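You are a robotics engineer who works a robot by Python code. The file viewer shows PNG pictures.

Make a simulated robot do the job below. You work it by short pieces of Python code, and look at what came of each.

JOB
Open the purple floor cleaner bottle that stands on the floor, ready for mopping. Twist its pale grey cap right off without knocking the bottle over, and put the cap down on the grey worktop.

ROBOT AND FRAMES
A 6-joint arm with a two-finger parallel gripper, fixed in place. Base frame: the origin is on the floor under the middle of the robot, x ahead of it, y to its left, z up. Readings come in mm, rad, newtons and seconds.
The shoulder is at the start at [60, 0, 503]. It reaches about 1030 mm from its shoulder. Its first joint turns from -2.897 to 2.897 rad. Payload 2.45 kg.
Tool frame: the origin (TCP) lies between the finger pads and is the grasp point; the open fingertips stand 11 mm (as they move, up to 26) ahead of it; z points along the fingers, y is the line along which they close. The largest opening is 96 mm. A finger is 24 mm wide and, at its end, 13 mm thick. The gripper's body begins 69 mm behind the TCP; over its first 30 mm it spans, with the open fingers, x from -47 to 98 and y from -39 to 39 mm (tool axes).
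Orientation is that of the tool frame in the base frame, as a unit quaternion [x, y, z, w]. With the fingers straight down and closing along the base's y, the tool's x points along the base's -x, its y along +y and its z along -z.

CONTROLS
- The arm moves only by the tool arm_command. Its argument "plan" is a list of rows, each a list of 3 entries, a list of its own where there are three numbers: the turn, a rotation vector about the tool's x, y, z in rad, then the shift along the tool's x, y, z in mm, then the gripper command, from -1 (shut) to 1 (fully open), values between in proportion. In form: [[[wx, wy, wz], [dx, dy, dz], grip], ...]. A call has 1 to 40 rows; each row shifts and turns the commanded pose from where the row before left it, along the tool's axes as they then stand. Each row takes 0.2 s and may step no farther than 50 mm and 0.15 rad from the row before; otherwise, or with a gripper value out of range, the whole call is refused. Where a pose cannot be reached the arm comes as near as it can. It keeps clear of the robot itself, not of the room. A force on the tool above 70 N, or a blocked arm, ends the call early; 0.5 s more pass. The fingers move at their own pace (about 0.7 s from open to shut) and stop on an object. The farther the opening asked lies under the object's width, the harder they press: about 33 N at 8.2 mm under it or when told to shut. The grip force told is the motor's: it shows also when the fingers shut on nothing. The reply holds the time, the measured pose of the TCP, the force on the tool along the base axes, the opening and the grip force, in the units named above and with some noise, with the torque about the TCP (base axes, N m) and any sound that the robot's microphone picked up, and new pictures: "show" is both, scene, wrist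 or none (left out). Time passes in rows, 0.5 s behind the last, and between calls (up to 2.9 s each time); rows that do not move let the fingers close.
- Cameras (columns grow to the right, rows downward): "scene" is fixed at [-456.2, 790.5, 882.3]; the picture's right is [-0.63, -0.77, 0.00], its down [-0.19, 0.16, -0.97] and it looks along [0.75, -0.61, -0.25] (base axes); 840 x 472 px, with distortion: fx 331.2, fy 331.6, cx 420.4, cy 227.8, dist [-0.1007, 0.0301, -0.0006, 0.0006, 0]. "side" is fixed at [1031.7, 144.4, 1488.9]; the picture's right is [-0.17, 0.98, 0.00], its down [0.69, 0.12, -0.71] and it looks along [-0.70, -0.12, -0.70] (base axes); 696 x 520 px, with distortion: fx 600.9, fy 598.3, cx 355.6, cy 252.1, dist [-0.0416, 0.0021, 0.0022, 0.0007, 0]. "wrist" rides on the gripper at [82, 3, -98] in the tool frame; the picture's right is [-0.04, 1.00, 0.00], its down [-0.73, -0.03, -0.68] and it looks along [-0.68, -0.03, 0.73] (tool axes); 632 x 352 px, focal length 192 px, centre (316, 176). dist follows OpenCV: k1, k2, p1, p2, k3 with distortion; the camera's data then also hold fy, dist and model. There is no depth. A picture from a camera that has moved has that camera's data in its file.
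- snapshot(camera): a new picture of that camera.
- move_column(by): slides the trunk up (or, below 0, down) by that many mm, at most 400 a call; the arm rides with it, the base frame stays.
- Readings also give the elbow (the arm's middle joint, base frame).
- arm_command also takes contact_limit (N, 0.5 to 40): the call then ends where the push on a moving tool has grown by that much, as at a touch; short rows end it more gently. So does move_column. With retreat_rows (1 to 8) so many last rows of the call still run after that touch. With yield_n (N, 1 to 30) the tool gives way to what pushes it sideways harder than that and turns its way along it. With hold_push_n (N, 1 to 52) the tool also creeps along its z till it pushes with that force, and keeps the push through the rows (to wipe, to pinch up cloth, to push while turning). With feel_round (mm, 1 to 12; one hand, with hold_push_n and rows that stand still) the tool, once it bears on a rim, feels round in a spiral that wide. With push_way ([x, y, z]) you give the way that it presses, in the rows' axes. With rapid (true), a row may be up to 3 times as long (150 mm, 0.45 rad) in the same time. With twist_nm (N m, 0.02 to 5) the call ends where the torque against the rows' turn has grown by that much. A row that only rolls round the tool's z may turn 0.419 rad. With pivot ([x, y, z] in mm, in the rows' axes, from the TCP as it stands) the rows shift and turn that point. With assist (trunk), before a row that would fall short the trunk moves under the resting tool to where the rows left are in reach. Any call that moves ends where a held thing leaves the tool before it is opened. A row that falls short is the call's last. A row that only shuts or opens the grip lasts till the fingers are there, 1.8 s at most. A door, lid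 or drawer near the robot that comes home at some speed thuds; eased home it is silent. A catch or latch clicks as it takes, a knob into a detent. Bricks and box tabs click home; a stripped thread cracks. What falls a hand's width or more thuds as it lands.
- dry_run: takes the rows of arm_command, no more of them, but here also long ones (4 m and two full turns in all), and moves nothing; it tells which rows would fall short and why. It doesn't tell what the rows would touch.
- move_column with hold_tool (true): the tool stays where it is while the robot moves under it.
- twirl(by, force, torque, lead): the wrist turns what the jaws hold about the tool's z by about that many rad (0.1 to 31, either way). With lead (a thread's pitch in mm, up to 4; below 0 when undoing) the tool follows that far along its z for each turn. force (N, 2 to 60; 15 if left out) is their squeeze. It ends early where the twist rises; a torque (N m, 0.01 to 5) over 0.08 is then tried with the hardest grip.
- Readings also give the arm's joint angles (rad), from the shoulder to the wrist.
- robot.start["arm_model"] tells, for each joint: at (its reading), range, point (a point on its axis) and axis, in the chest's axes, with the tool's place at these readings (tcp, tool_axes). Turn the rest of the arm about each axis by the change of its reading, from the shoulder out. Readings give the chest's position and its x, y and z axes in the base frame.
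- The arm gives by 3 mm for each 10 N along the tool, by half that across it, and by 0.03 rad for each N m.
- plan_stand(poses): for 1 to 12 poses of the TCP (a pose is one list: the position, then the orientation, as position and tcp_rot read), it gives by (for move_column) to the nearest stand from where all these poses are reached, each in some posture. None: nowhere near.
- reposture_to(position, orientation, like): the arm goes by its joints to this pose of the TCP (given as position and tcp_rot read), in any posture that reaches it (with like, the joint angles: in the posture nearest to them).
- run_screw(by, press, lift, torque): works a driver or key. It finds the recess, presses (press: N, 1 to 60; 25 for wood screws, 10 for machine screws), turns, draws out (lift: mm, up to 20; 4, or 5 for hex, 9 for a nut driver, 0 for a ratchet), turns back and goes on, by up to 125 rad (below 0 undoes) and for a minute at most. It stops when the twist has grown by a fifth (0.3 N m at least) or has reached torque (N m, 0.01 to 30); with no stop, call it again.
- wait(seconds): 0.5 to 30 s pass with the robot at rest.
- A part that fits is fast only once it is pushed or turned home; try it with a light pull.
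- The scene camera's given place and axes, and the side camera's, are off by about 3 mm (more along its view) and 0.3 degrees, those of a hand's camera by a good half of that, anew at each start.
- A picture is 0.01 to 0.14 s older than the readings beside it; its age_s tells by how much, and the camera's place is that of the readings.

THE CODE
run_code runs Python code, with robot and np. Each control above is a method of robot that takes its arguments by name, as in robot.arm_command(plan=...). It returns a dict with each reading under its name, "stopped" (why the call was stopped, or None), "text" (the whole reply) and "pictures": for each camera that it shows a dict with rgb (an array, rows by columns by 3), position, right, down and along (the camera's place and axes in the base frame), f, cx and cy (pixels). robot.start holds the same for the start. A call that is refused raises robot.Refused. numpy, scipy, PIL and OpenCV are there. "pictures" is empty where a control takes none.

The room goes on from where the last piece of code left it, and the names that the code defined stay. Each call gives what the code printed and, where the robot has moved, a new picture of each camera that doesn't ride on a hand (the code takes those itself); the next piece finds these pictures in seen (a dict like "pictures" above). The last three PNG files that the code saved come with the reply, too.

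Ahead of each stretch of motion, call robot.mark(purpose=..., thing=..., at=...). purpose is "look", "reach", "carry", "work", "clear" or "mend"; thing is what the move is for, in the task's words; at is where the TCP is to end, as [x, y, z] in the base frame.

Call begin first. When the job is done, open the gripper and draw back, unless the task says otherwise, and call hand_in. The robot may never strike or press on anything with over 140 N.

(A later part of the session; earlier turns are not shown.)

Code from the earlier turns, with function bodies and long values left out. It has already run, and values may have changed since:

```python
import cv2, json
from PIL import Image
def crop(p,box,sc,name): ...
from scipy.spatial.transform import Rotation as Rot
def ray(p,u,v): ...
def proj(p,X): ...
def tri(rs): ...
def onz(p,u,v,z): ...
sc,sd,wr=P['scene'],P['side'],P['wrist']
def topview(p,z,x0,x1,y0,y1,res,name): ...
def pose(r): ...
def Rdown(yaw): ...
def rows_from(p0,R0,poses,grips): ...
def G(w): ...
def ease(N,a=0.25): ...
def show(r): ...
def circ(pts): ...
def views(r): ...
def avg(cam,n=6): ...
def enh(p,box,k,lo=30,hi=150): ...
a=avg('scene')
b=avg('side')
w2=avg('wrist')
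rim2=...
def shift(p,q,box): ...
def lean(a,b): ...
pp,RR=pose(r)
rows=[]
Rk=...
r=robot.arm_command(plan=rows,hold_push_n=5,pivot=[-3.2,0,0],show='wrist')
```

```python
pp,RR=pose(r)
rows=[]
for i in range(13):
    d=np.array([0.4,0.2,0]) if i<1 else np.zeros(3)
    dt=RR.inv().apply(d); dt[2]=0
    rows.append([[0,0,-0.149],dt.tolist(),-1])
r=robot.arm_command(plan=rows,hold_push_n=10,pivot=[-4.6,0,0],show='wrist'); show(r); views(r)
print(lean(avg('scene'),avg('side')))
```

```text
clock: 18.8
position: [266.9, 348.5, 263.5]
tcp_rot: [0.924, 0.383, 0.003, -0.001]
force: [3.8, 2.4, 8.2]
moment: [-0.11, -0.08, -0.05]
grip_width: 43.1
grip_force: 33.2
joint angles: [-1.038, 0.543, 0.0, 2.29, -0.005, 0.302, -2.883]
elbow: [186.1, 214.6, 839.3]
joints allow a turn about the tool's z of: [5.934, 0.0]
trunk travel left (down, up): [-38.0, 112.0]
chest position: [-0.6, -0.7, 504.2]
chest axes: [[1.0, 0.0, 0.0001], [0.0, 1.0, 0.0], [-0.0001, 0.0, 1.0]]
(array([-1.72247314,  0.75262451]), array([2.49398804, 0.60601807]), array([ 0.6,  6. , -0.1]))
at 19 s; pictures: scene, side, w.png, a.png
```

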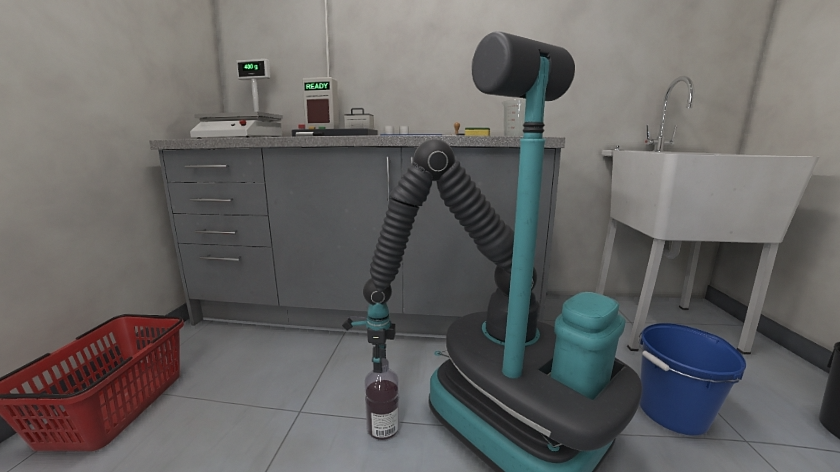

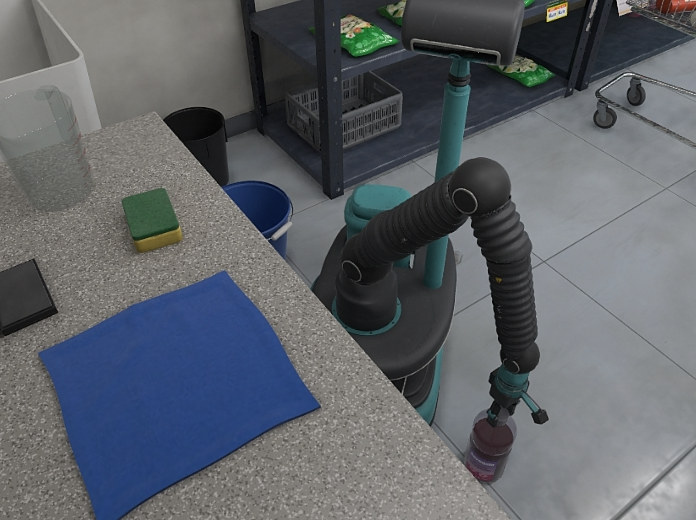

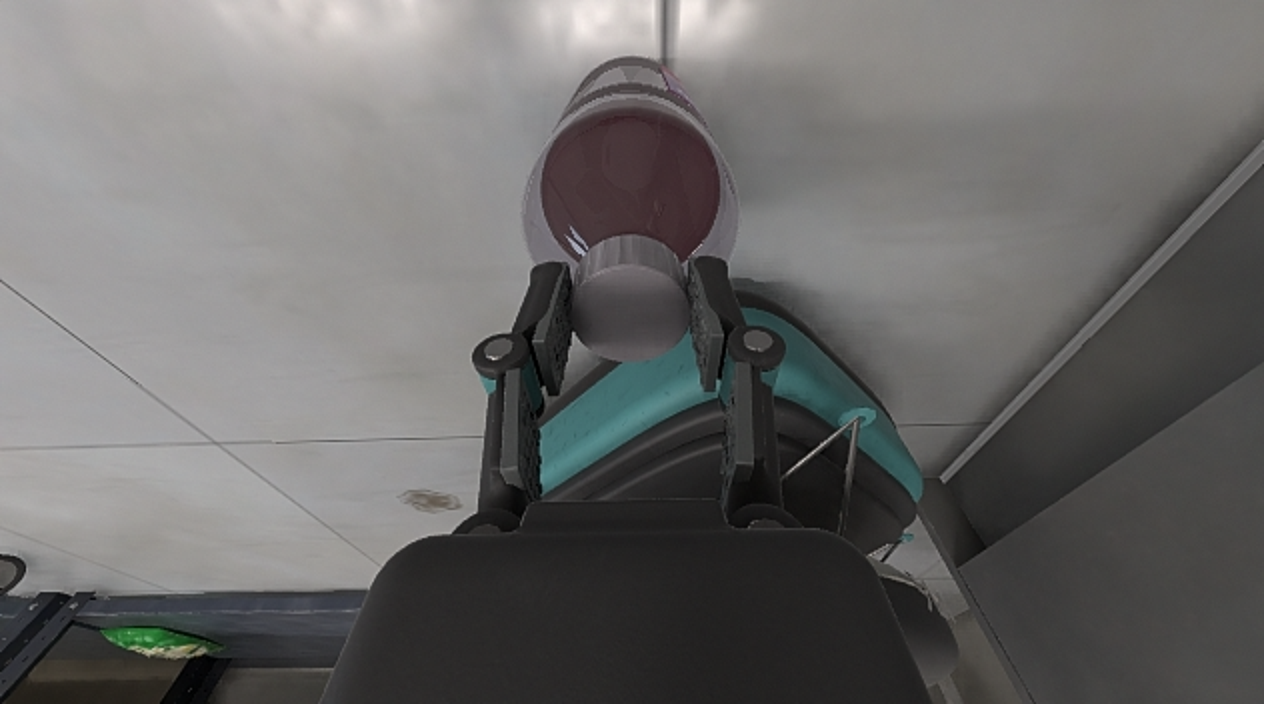

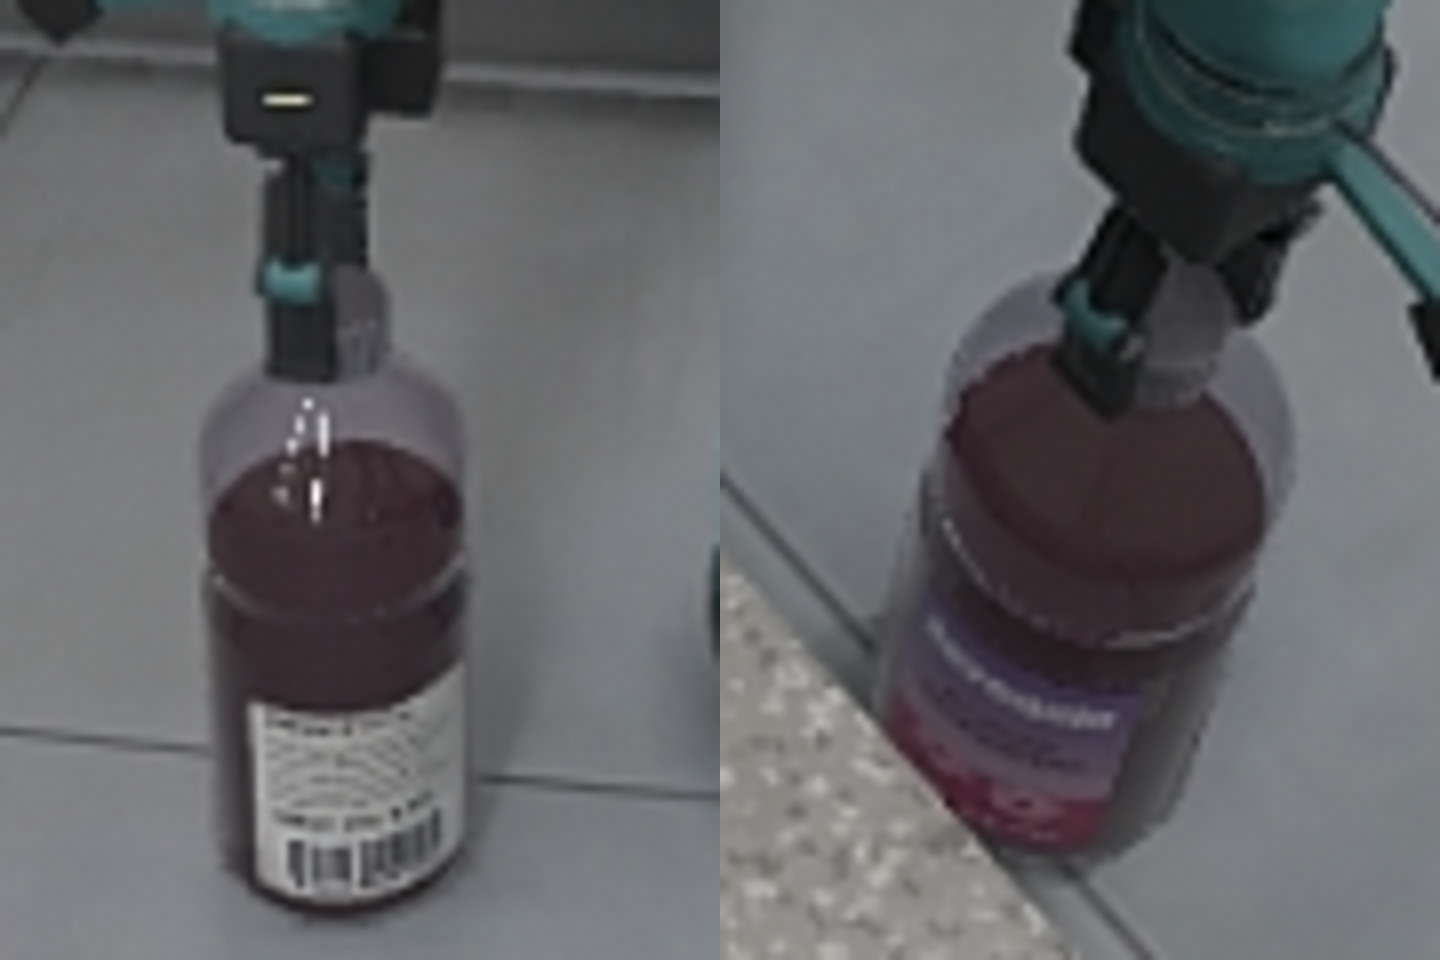

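```python
rows=[[[0,0,0],[0.6,0,-1.8],-1],[[0,0,0],[0,0,-1.8],-1]]+[[[0,0,0],[0,0,0],-1]]*2
r=robot.arm_command(plan=rows,show='wrist'); show(r); views(r)
print(lean(avg('scene'),avg('side')))
```

```text
clock: 19.6
position: [266.5, 348.1, 263.7]
tcp_rot: [0.923, 0.384, 0.003, -0.003]
force: [2.2, 2.5, 0.9]
mean force: [1.52, 2.24, -0.21]
moment: [0.05, -0.06, -0.02]
grip_width: 43.1
grip_force: 32.6
joint angles: [-1.037, 0.541, 0.0, 2.293, 0.007, 0.3, -2.901]
elbow: [184.7, 214.6, 841.9]
joints allow a turn about the tool's z of: [5.934, 0.0]
trunk travel left (down, up): [-38.0, 112.0]
chest position: [-0.6, -0.6, 504.1]
chest axes: [[1.0, 0.0001, 0.0], [-0.0001, 1.0, -0.0003], [0.0, 0.0003, 1.0]]
(array([-1.59292603,  0.73190308]), array([2.50054932, 0.4538269 ]), array([0.2, 5.9, 0.1]))
at 20 s; pictures: scene, side, w.png, a.png
```

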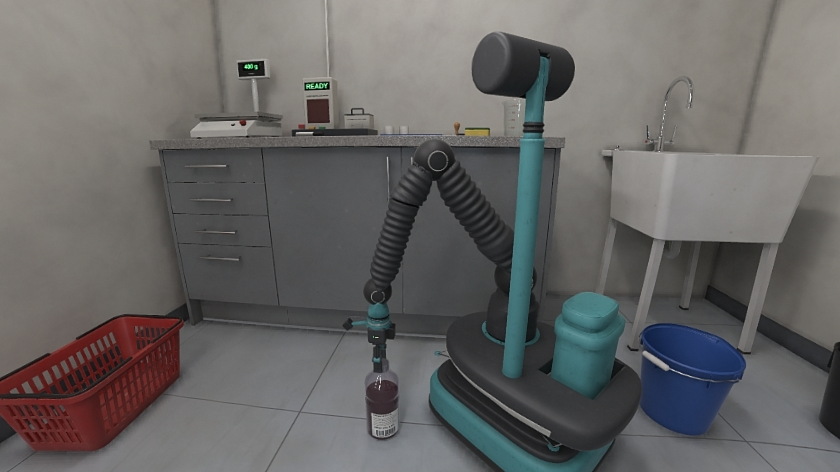

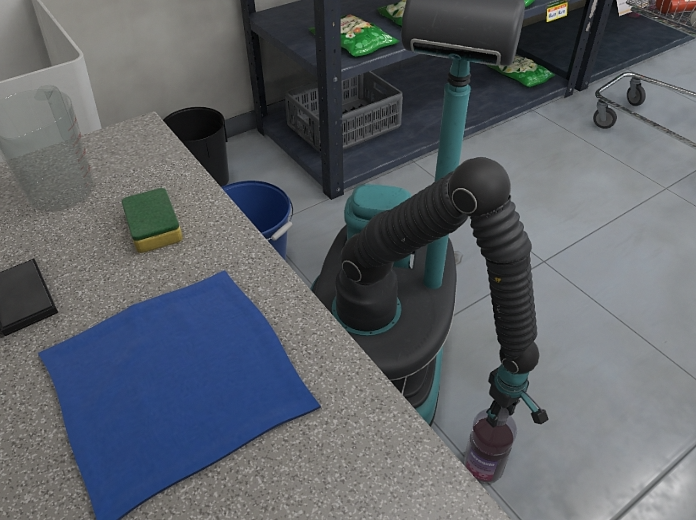

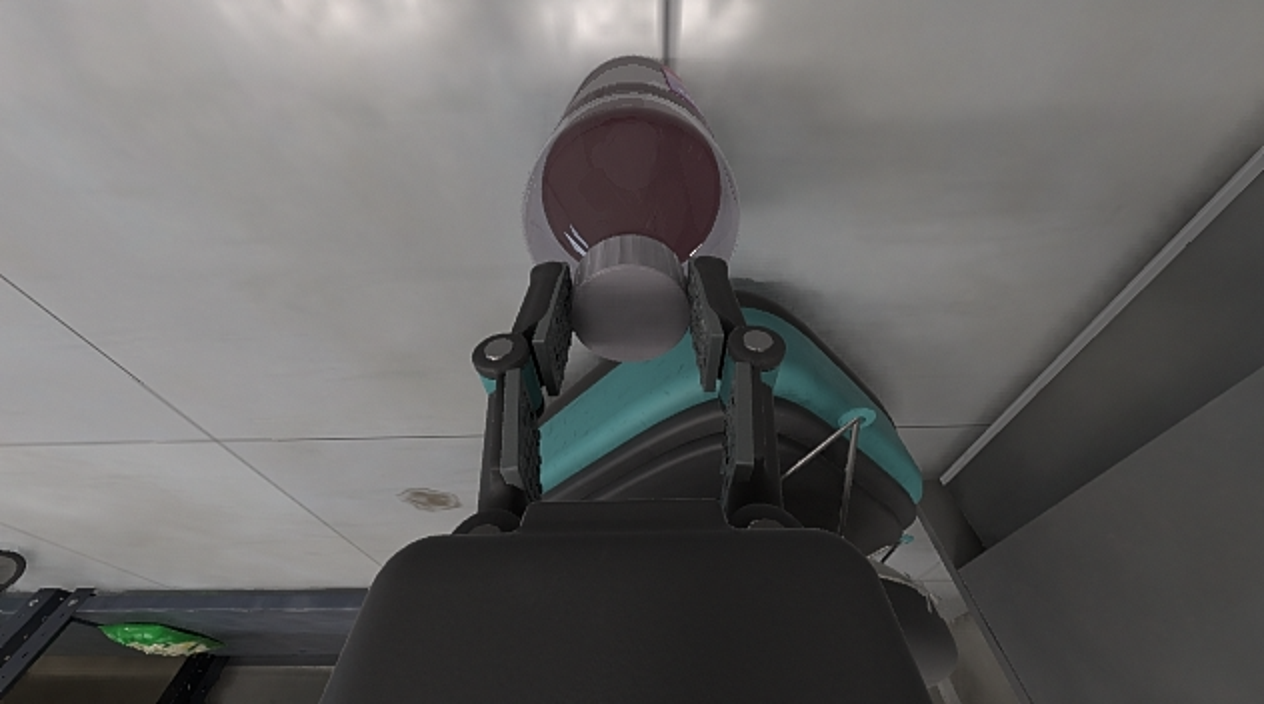

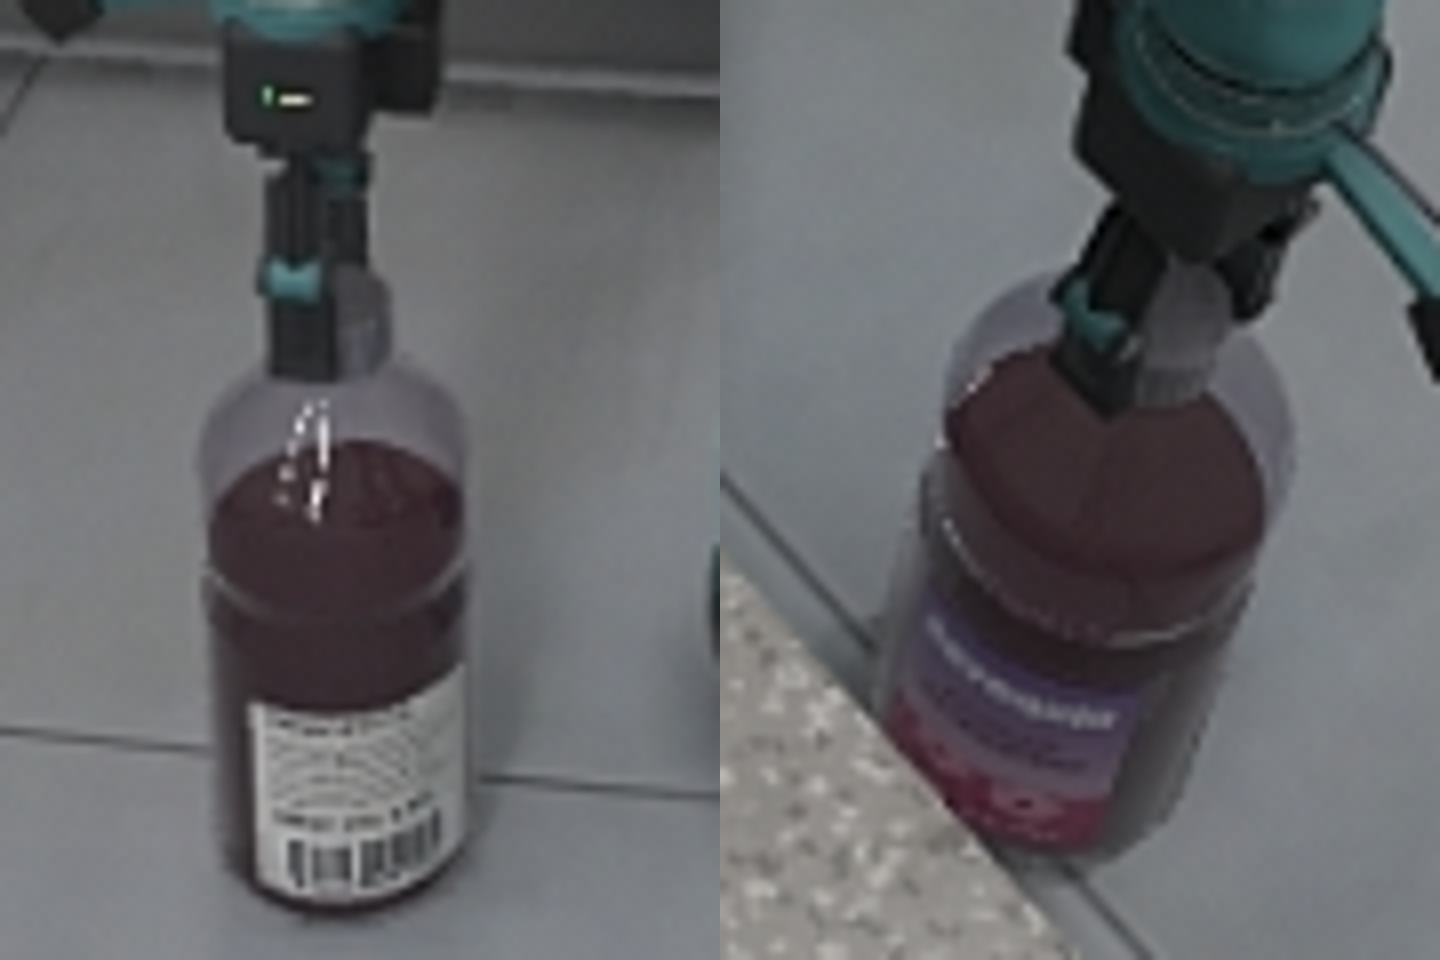

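```python
rows=[[[0,0,0],[1.0,0,-1.5],-1],[[0,0,0],[0,0,-1.5],-1]]+[[[0,0,0],[0,0,0],-1]]*2
r=robot.arm_command(plan=rows,show='wrist'); show(r); views(r)
print(lean(avg('scene'),avg('side')))
```

```text
clock: 20.5
position: [265.7, 349.5, 266.1]
tcp_rot: [0.924, 0.383, 0.003, -0.003]
force: [2.8, 1.7, -0.3]
mean force: [1.76, 1.6, -0.16]
moment: [0.04, -0.06, -0.02]
grip_width: 43.1
grip_force: 32.9
joint angles: [-1.037, 0.534, 0.0, 2.292, 0.009, 0.309, -2.901]
elbow: [183.6, 210.5, 845.9]
joints allow a turn about the tool's z of: [5.934, 0.0]
trunk travel left (down, up): [-38.0, 112.0]
chest position: [-0.6, -0.6, 504.2]
chest axes: [[1.0, 0.0, -0.0001], [0.0, 1.0, -0.0003], [0.0001, 0.0003, 1.0]]
(array([-1.76699829,  0.7177124 ]), array([2.57855225, 0.65335083]), array([0.7, 6.1, 0. ]))
at 21 s; pictures: scene, side, w.png, a.png
```

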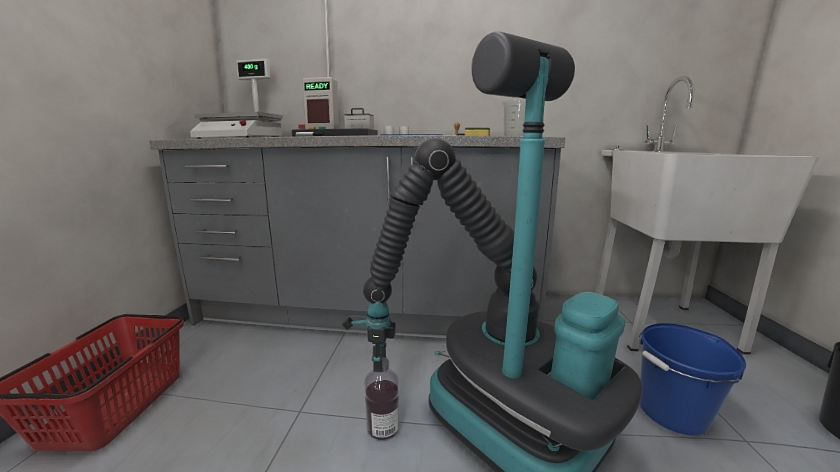

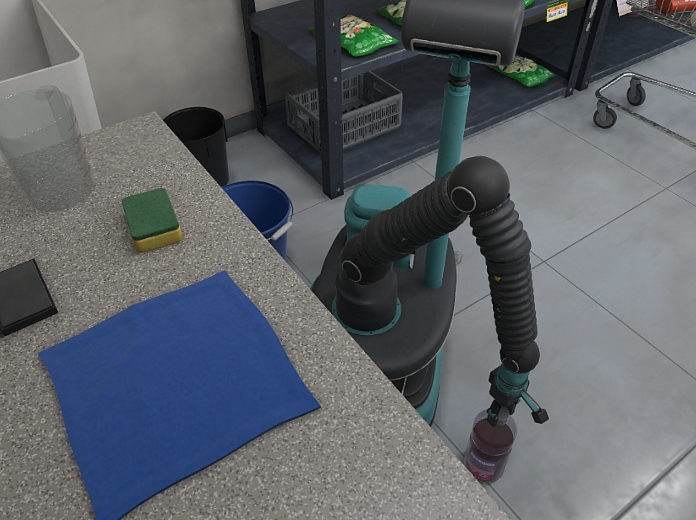

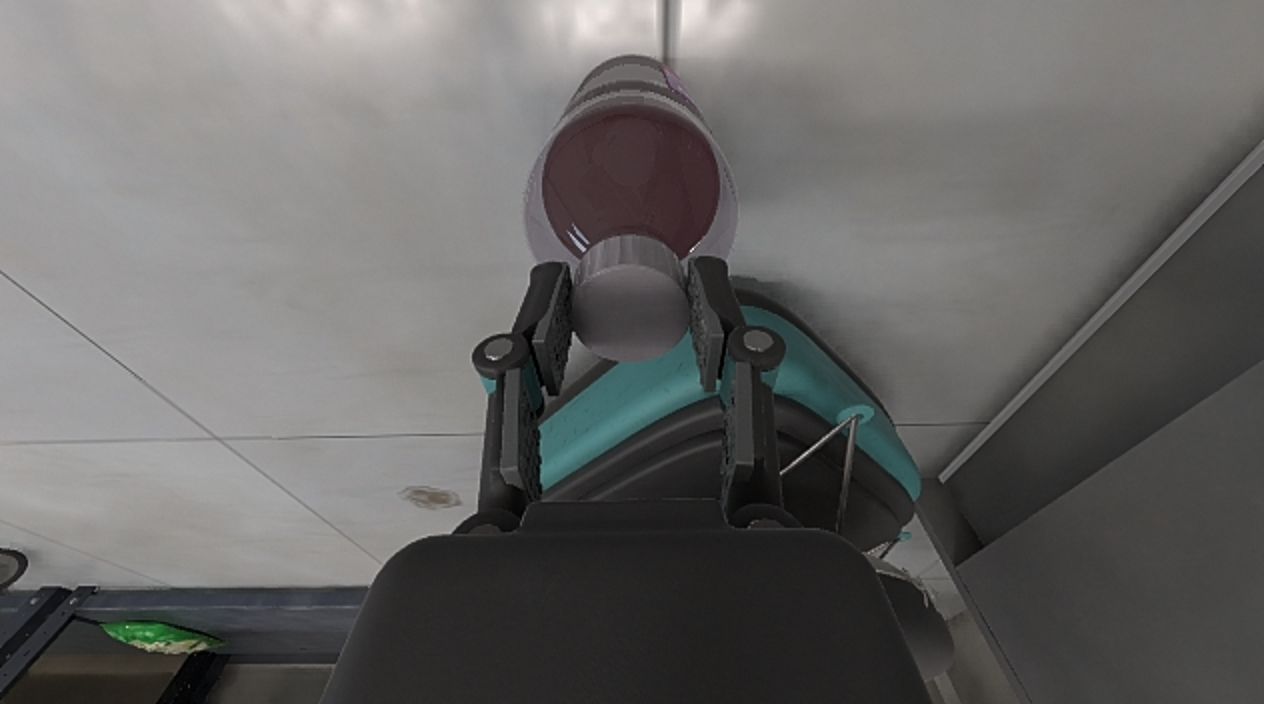

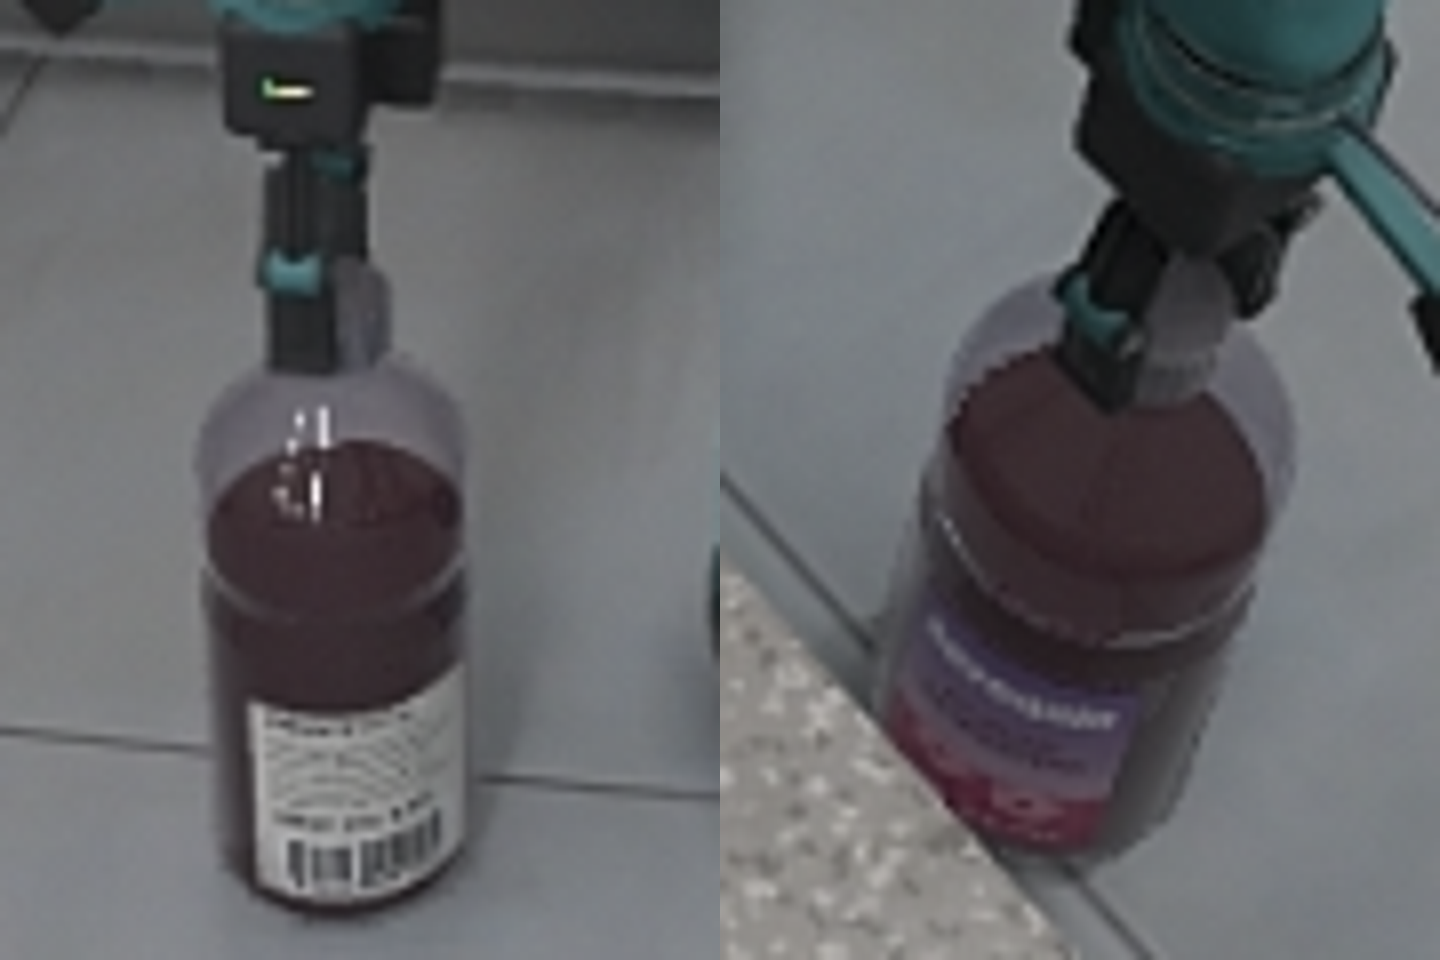

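```python
robot.mark(purpose='carry',thing='pale grey cap',at=[267,350,306])
rows=[[[0,0,0],[1.2,0,-2],-1],[[0,0,0],[0.4,0,-3],-1]]+[[[0,0,0],[0,0,-5],-1]]*7
r=robot.arm_command(plan=rows,contact_limit=6,show='wrist'); show(r); views(r)
print(lean(avg('scene'),avg('side')))
```

```text
clock: 22.7
position: [266.6, 349.6, 306.9]
tcp_rot: [0.924, 0.383, 0.002, -0.002]
force: [0.8, -0.1, 0.2]
moment: [-0.04, 0.01, 0.01]
grip_width: 43.1
grip_force: 32.8
joint angles: [-1.035, 0.438, 0.0, 2.286, 0.007, 0.414, -2.901]
elbow: [172.8, 180.5, 863.3]
joints allow a turn about the tool's z of: [5.934, 0.0]
trunk travel left (down, up): [-38.0, 112.0]
chest position: [-0.6, -0.6, 504.2]
chest axes: [[1.0, 0.0, 0.0], [0.0, 1.0, -0.0002], [0.0, 0.0002, 1.0]]
(array([-1.98794556,  0.52770996]), array([2.76748657, 1.07409668]), array([1.8, 6.5, 0.2]))
at 23 s; pictures: scene, side, w.png, a.png
```

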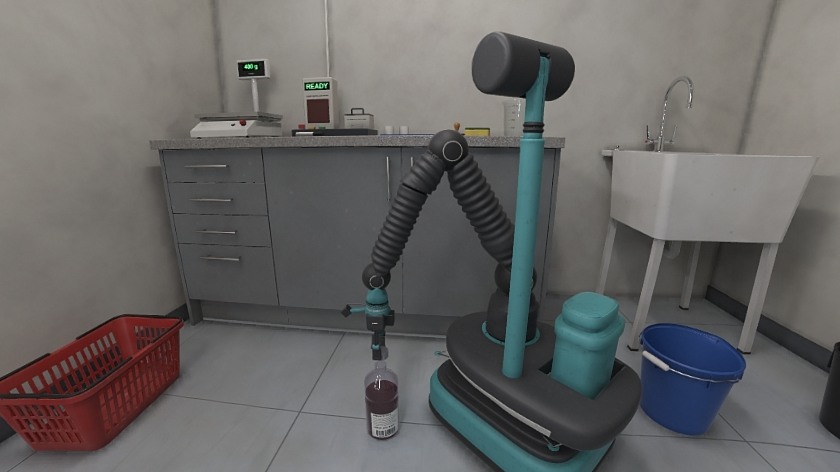

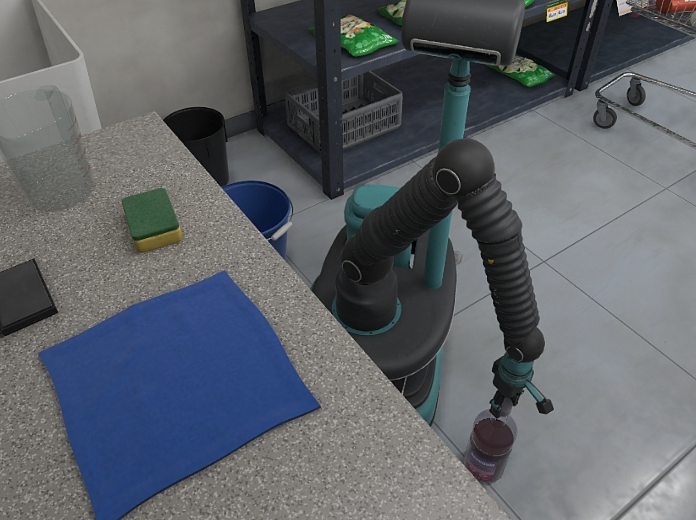

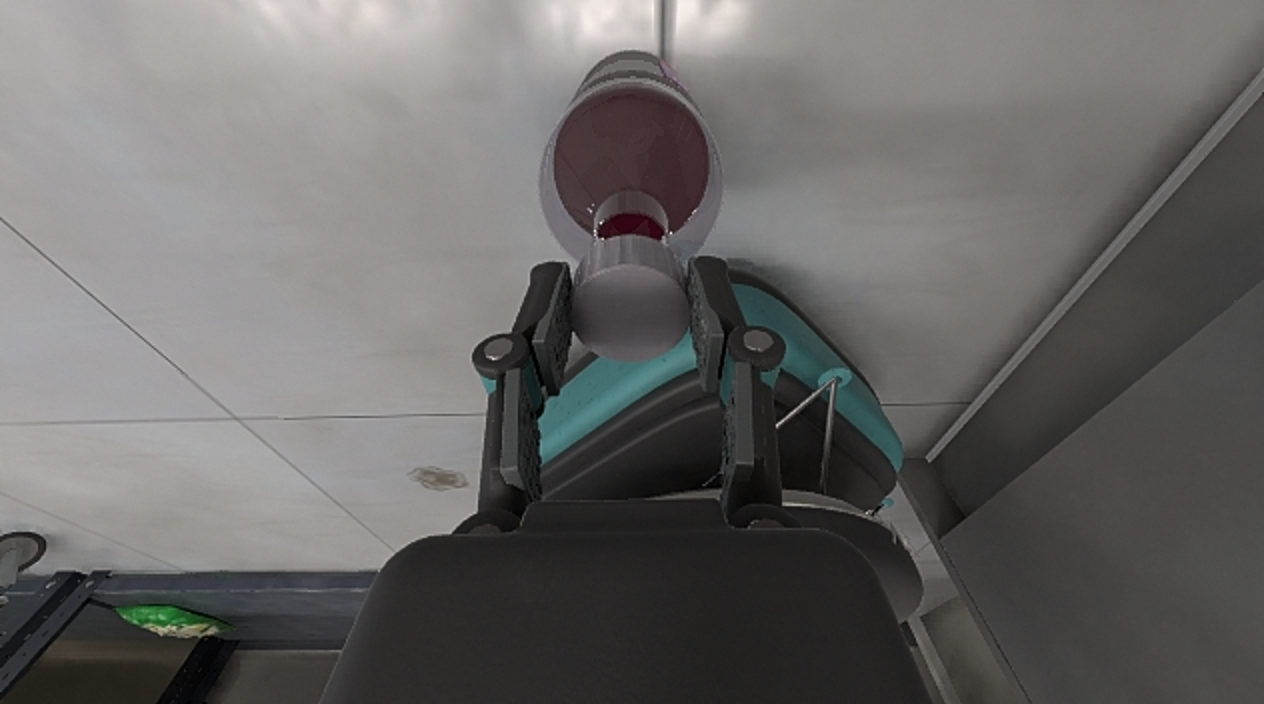

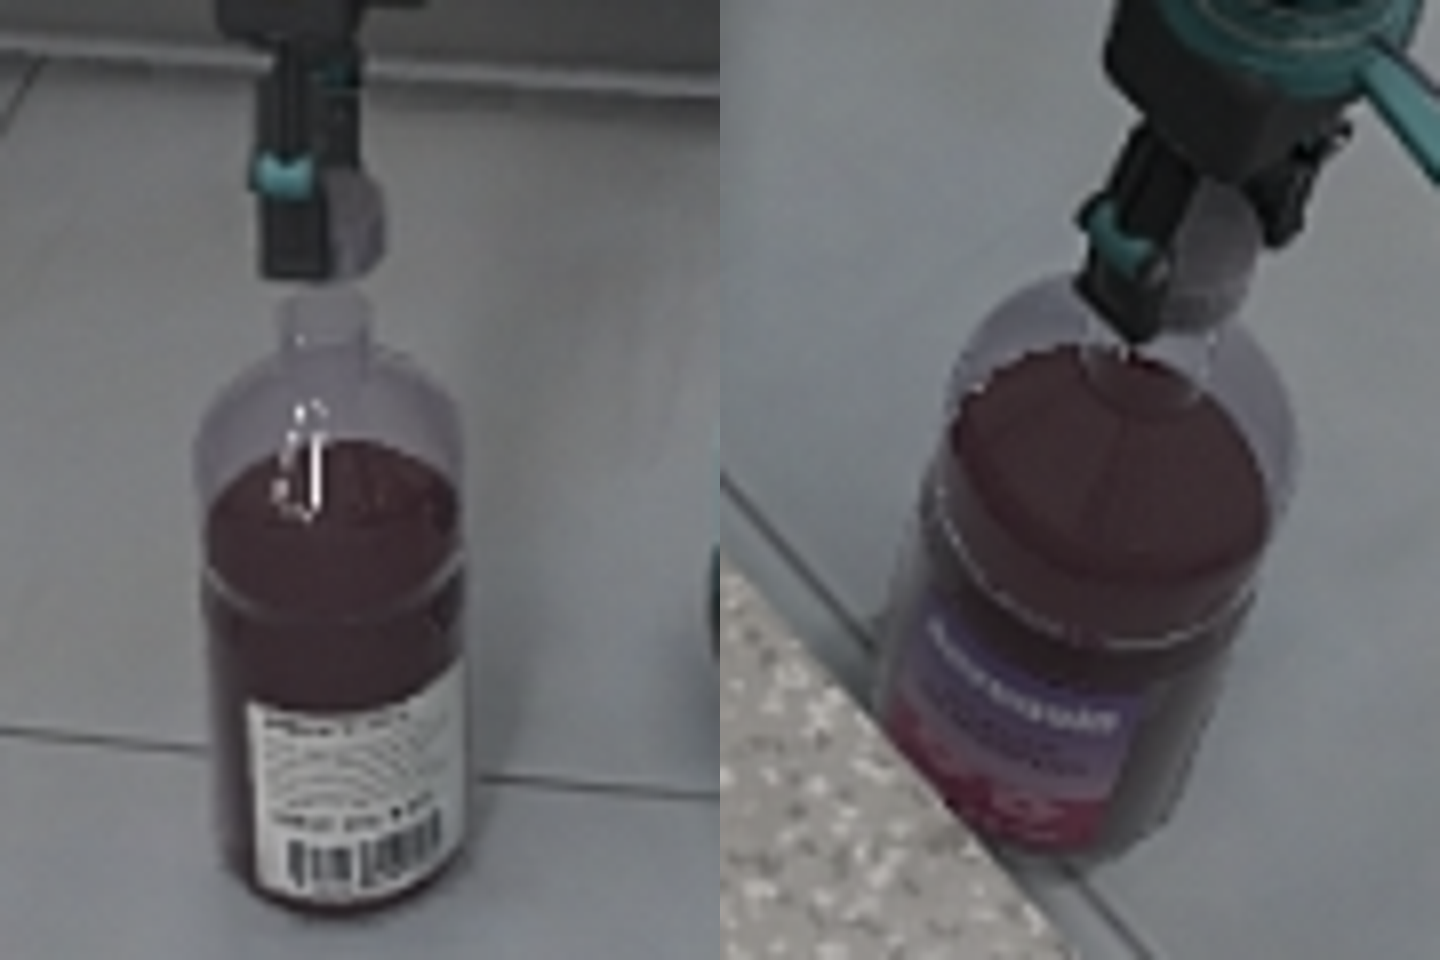

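```python
robot.mark(purpose='carry',thing='pale grey cap',at=[442,-160,934])
r=robot.move_column(by=105); show(r)
pp,RR=pose(r)
a0=np.degrees(np.arctan2(pp[1],pp[0]-60)); r0=np.hypot(pp[1],pp[0]-60)
tg=np.array([442,-160,965.]); a1=np.degrees(np.arctan2(tg[1],tg[0]-60)); r1=np.hypot(tg[1],tg[0]-60)
C=np.array([[a0,r0,pp[2],45],[54,400,830,38],[38,385,1020,20],[a1,r1,tg[2],-45]])
T=np.linspace(0,1,1001)[:,None]
B=(1-T)**3*C[0]+3*T*(1-T)**2*C[1]+3*T**2*(1-T)*C[2]+T**3*C[3]
X=np.stack([60+B[:,1]*np.cos(np.radians(B[:,0])),B[:,1]*np.sin(np.radians(B[:,0])),B[:,2]],1)
L=np.r_[0,np.cumsum(np.linalg.norm(np.diff(X,axis=0),axis=1))]
idx=np.minimum(np.searchsorted(L,ease(26,.2)*L[-1]),1000)
ps=[(X[i],Rdown(np.radians(B[i,3]))) for i in idx]
rows=rows_from(pp,RR,ps,-1)
print(max(np.linalg.norm(q[1]) for q in rows),max(np.linalg.norm(q[0]) for q in rows))
for p,_ in ps: print(p.round(),round((533-p[0]+p[1])/2**.5))
print(robot.dry_run(plan=rows)['text'])
```

```text
clock: 24.6
position: [267.5, 349.9, 411.3]
tcp_rot: [0.924, 0.383, 0.002, -0.002]
force: [-0.6, 0.2, 0.3]
moment: [-0.01, 0.04, 0.0]
grip_width: 43.1
grip_force: 32.4
joint angles: [-1.033, 0.44, 0.0, 2.285, 0.007, 0.412, -2.902]
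elbow: [168.6, 182.1, 968.0]
trunk travel left (down, up): [-143.0, 7.0]
chest position: [-0.3, 0.5, 609.1]
chest axes: [[1.0, 0.0, 0.0], [0.0, 1.0, -0.0003], [0.0, 0.0003, 1.0]]
46.02596987691053 0.12234741936619302
[268. 350. 416.] 435
[269. 349. 430.] 433
[270. 347. 451.] 431
[273. 345. 482.] 428
[277. 342. 521.] 422
[282. 337. 565.] 416
[289. 331. 610.] 407
[297. 325. 654.] 397
[306. 316. 698.] 384
[317. 305. 742.] 368
[331. 292. 783.] 350
[347. 276. 823.] 327
[364. 255. 859.] 299
[384. 230. 891.] 268
[404. 199. 918.] 232
[423. 163. 939.] 193
[439. 124. 955.] 154
[452.  81. 965.] 115
[461.  37. 971.] 77
[465.  -9. 974.] 42
[464. -54. 974.] 11
[459. -93. 972.] -13
[ 453. -123.  969.] -30
[ 447. -144.  967.] -41
[ 443. -156.  965.] -47
[ 442. -160.  965.] -49
every row is in reach
at 25 s; pictures: scene, side
```

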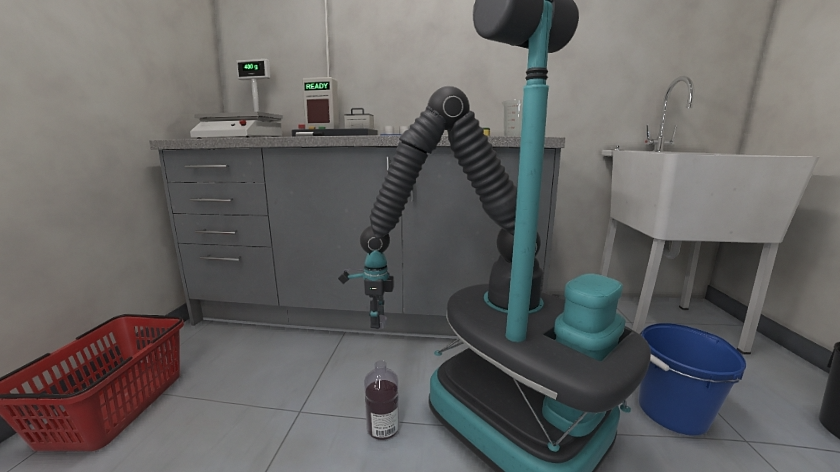

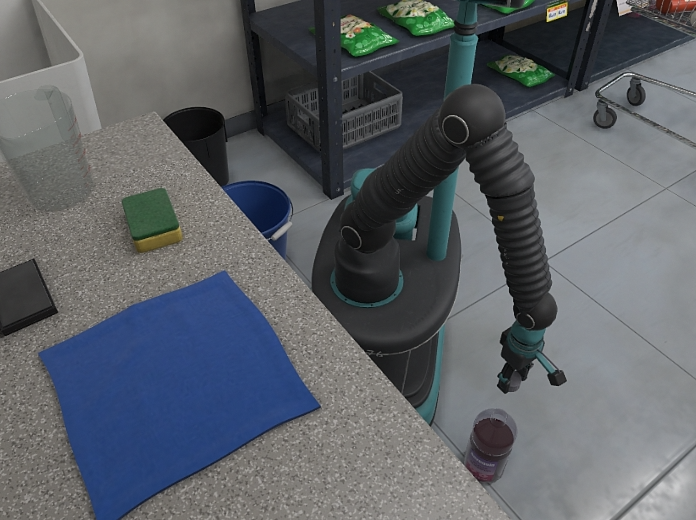

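```python
dlt=np.array([5,-3,0.])
ps=[(X[i]+dlt*(i/1000)**4,Rdown(np.radians(B[i,3]))) for i in idx]
rows=rows_from(pp,RR,ps,-1)
d=robot.dry_run(plan=rows); print(d['text'])
if 'every row' in d['text']:
    robot.mark(purpose='carry',thing='pale grey cap',at=[447,-163,934])
    r=robot.arm_command(plan=rows,show='wrist'); show(r)
    crop(r['pictures']['wrist'],(0,0,632,352),2,'w.png')
    crop(avg('scene',2),(400,70,520,160),8,'a.png')
    crop(avg('side',2),(90,120,330,320),4,'b.png')
```

```text
every row is in reach
clock: 30.1
position: [448.3, -162.2, 966.1]
tcp_rot: [0.925, -0.379, -0.001, 0.002]
force: [-0.4, -1.1, 0.4]
moment: [0.01, 0.04, 0.01]
grip_width: 43.1
grip_force: 32.9
joint angles: [0.394, 0.082, 0.0, 1.141, -0.003, 1.922, -2.758]
elbow: [129.0, -26.8, 1019.8]
joints allow a turn about the tool's z of: [5.76, -0.175]
trunk travel left (down, up): [-143.0, 7.0]
chest position: [-0.3, 0.3, 609.1]
chest axes: [[1.0, 0.0, 0.0], [0.0, 1.0, 0.0], [0.0, 0.0, 1.0]]
at 30 s; pictures: scene, side, w.png, a.png, b.png
```

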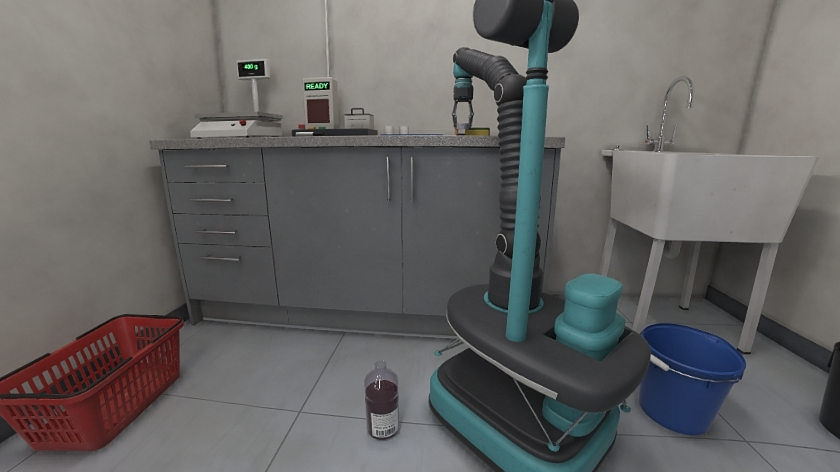

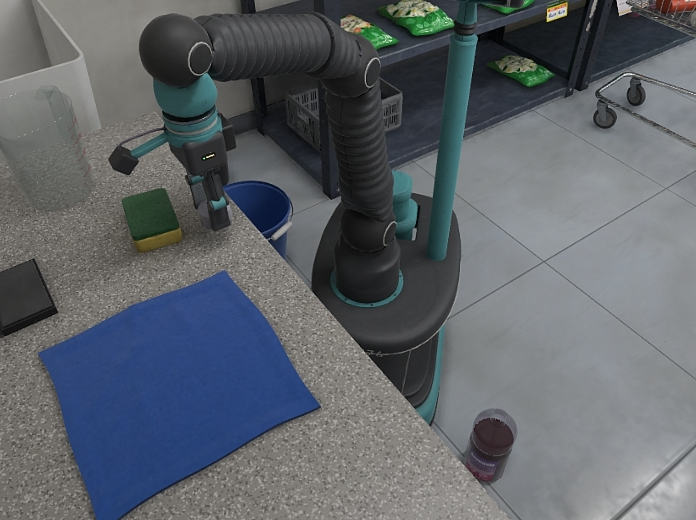

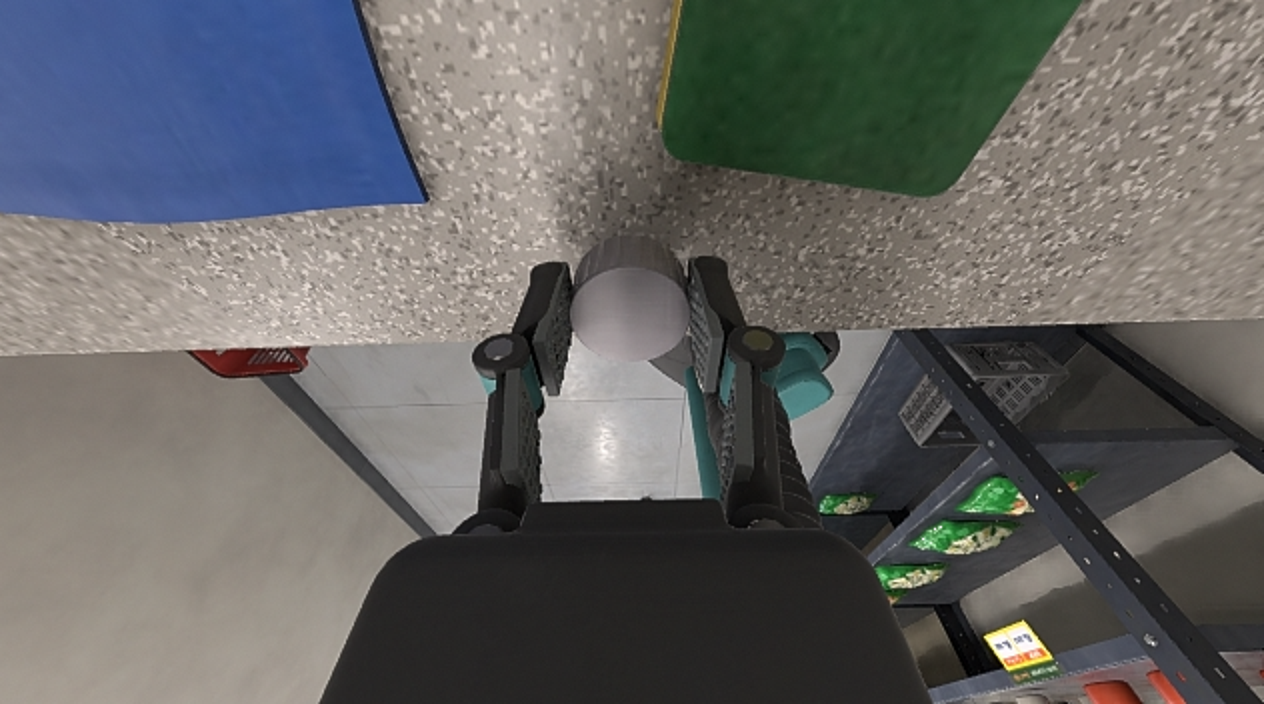

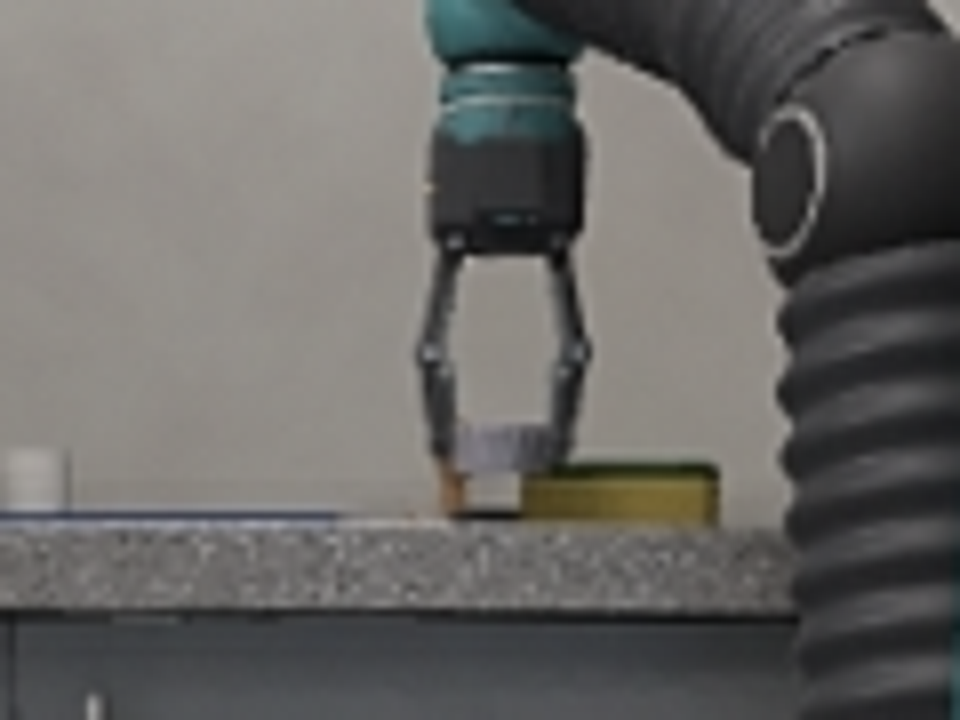

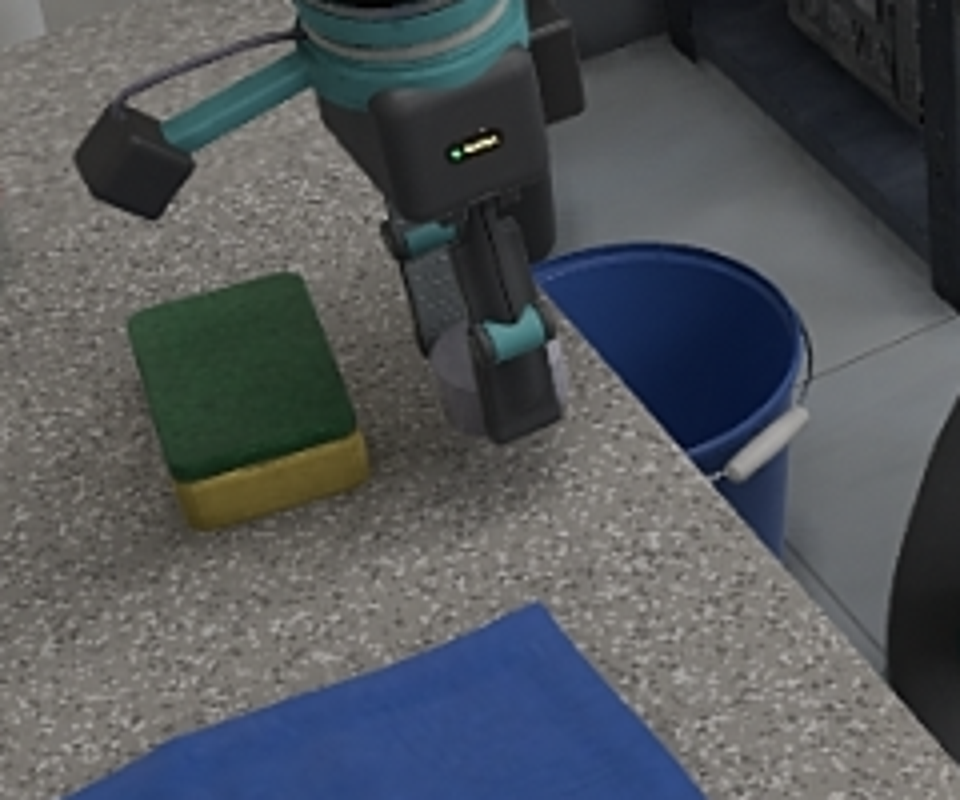

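```python
robot.mark(purpose='carry',thing='pale grey cap',at=[457,-159,940])
rows=[[[0,0,0],[1,-2,4.5],-1]]*4+[[[0,0,0],[0,0,2],-1]]*10
r=robot.arm_command(plan=rows,contact_limit=3,show='wrist'); show(r)
crop(r['pictures']['wrist'],(0,0,632,352),2,'w.png')
crop(avg('scene',2),(400,70,520,160),8,'a.png')
```

```text
clock: 32.4
position: [457.3, -158.6, 942.8]
tcp_rot: [0.924, -0.383, -0.001, 0.002]
force: [0.2, -0.5, 0.9]
moment: [0.01, 0.0, -0.03]
grip_width: 43.1
grip_force: 33.1
joint angles: [0.379, 0.072, 0.0, 1.22, -0.003, 1.852, -2.733]
elbow: [122.7, -27.1, 1018.7]
joints allow a turn about the tool's z of: [5.585, -0.175]
trunk travel left (down, up): [-143.0, 7.0]
chest position: [-0.3, 0.3, 609.1]
chest axes: [[1.0, 0.0, 0.0], [0.0, 1.0, 0.0], [0.0, 0.0, 1.0]]
stopped in row 9: the force on the tool changed by as much as was asked; the commanded pose now lies on the row's line, as far along as the tool got
at 32 s; pictures: scene, side, w.png, a.png
```

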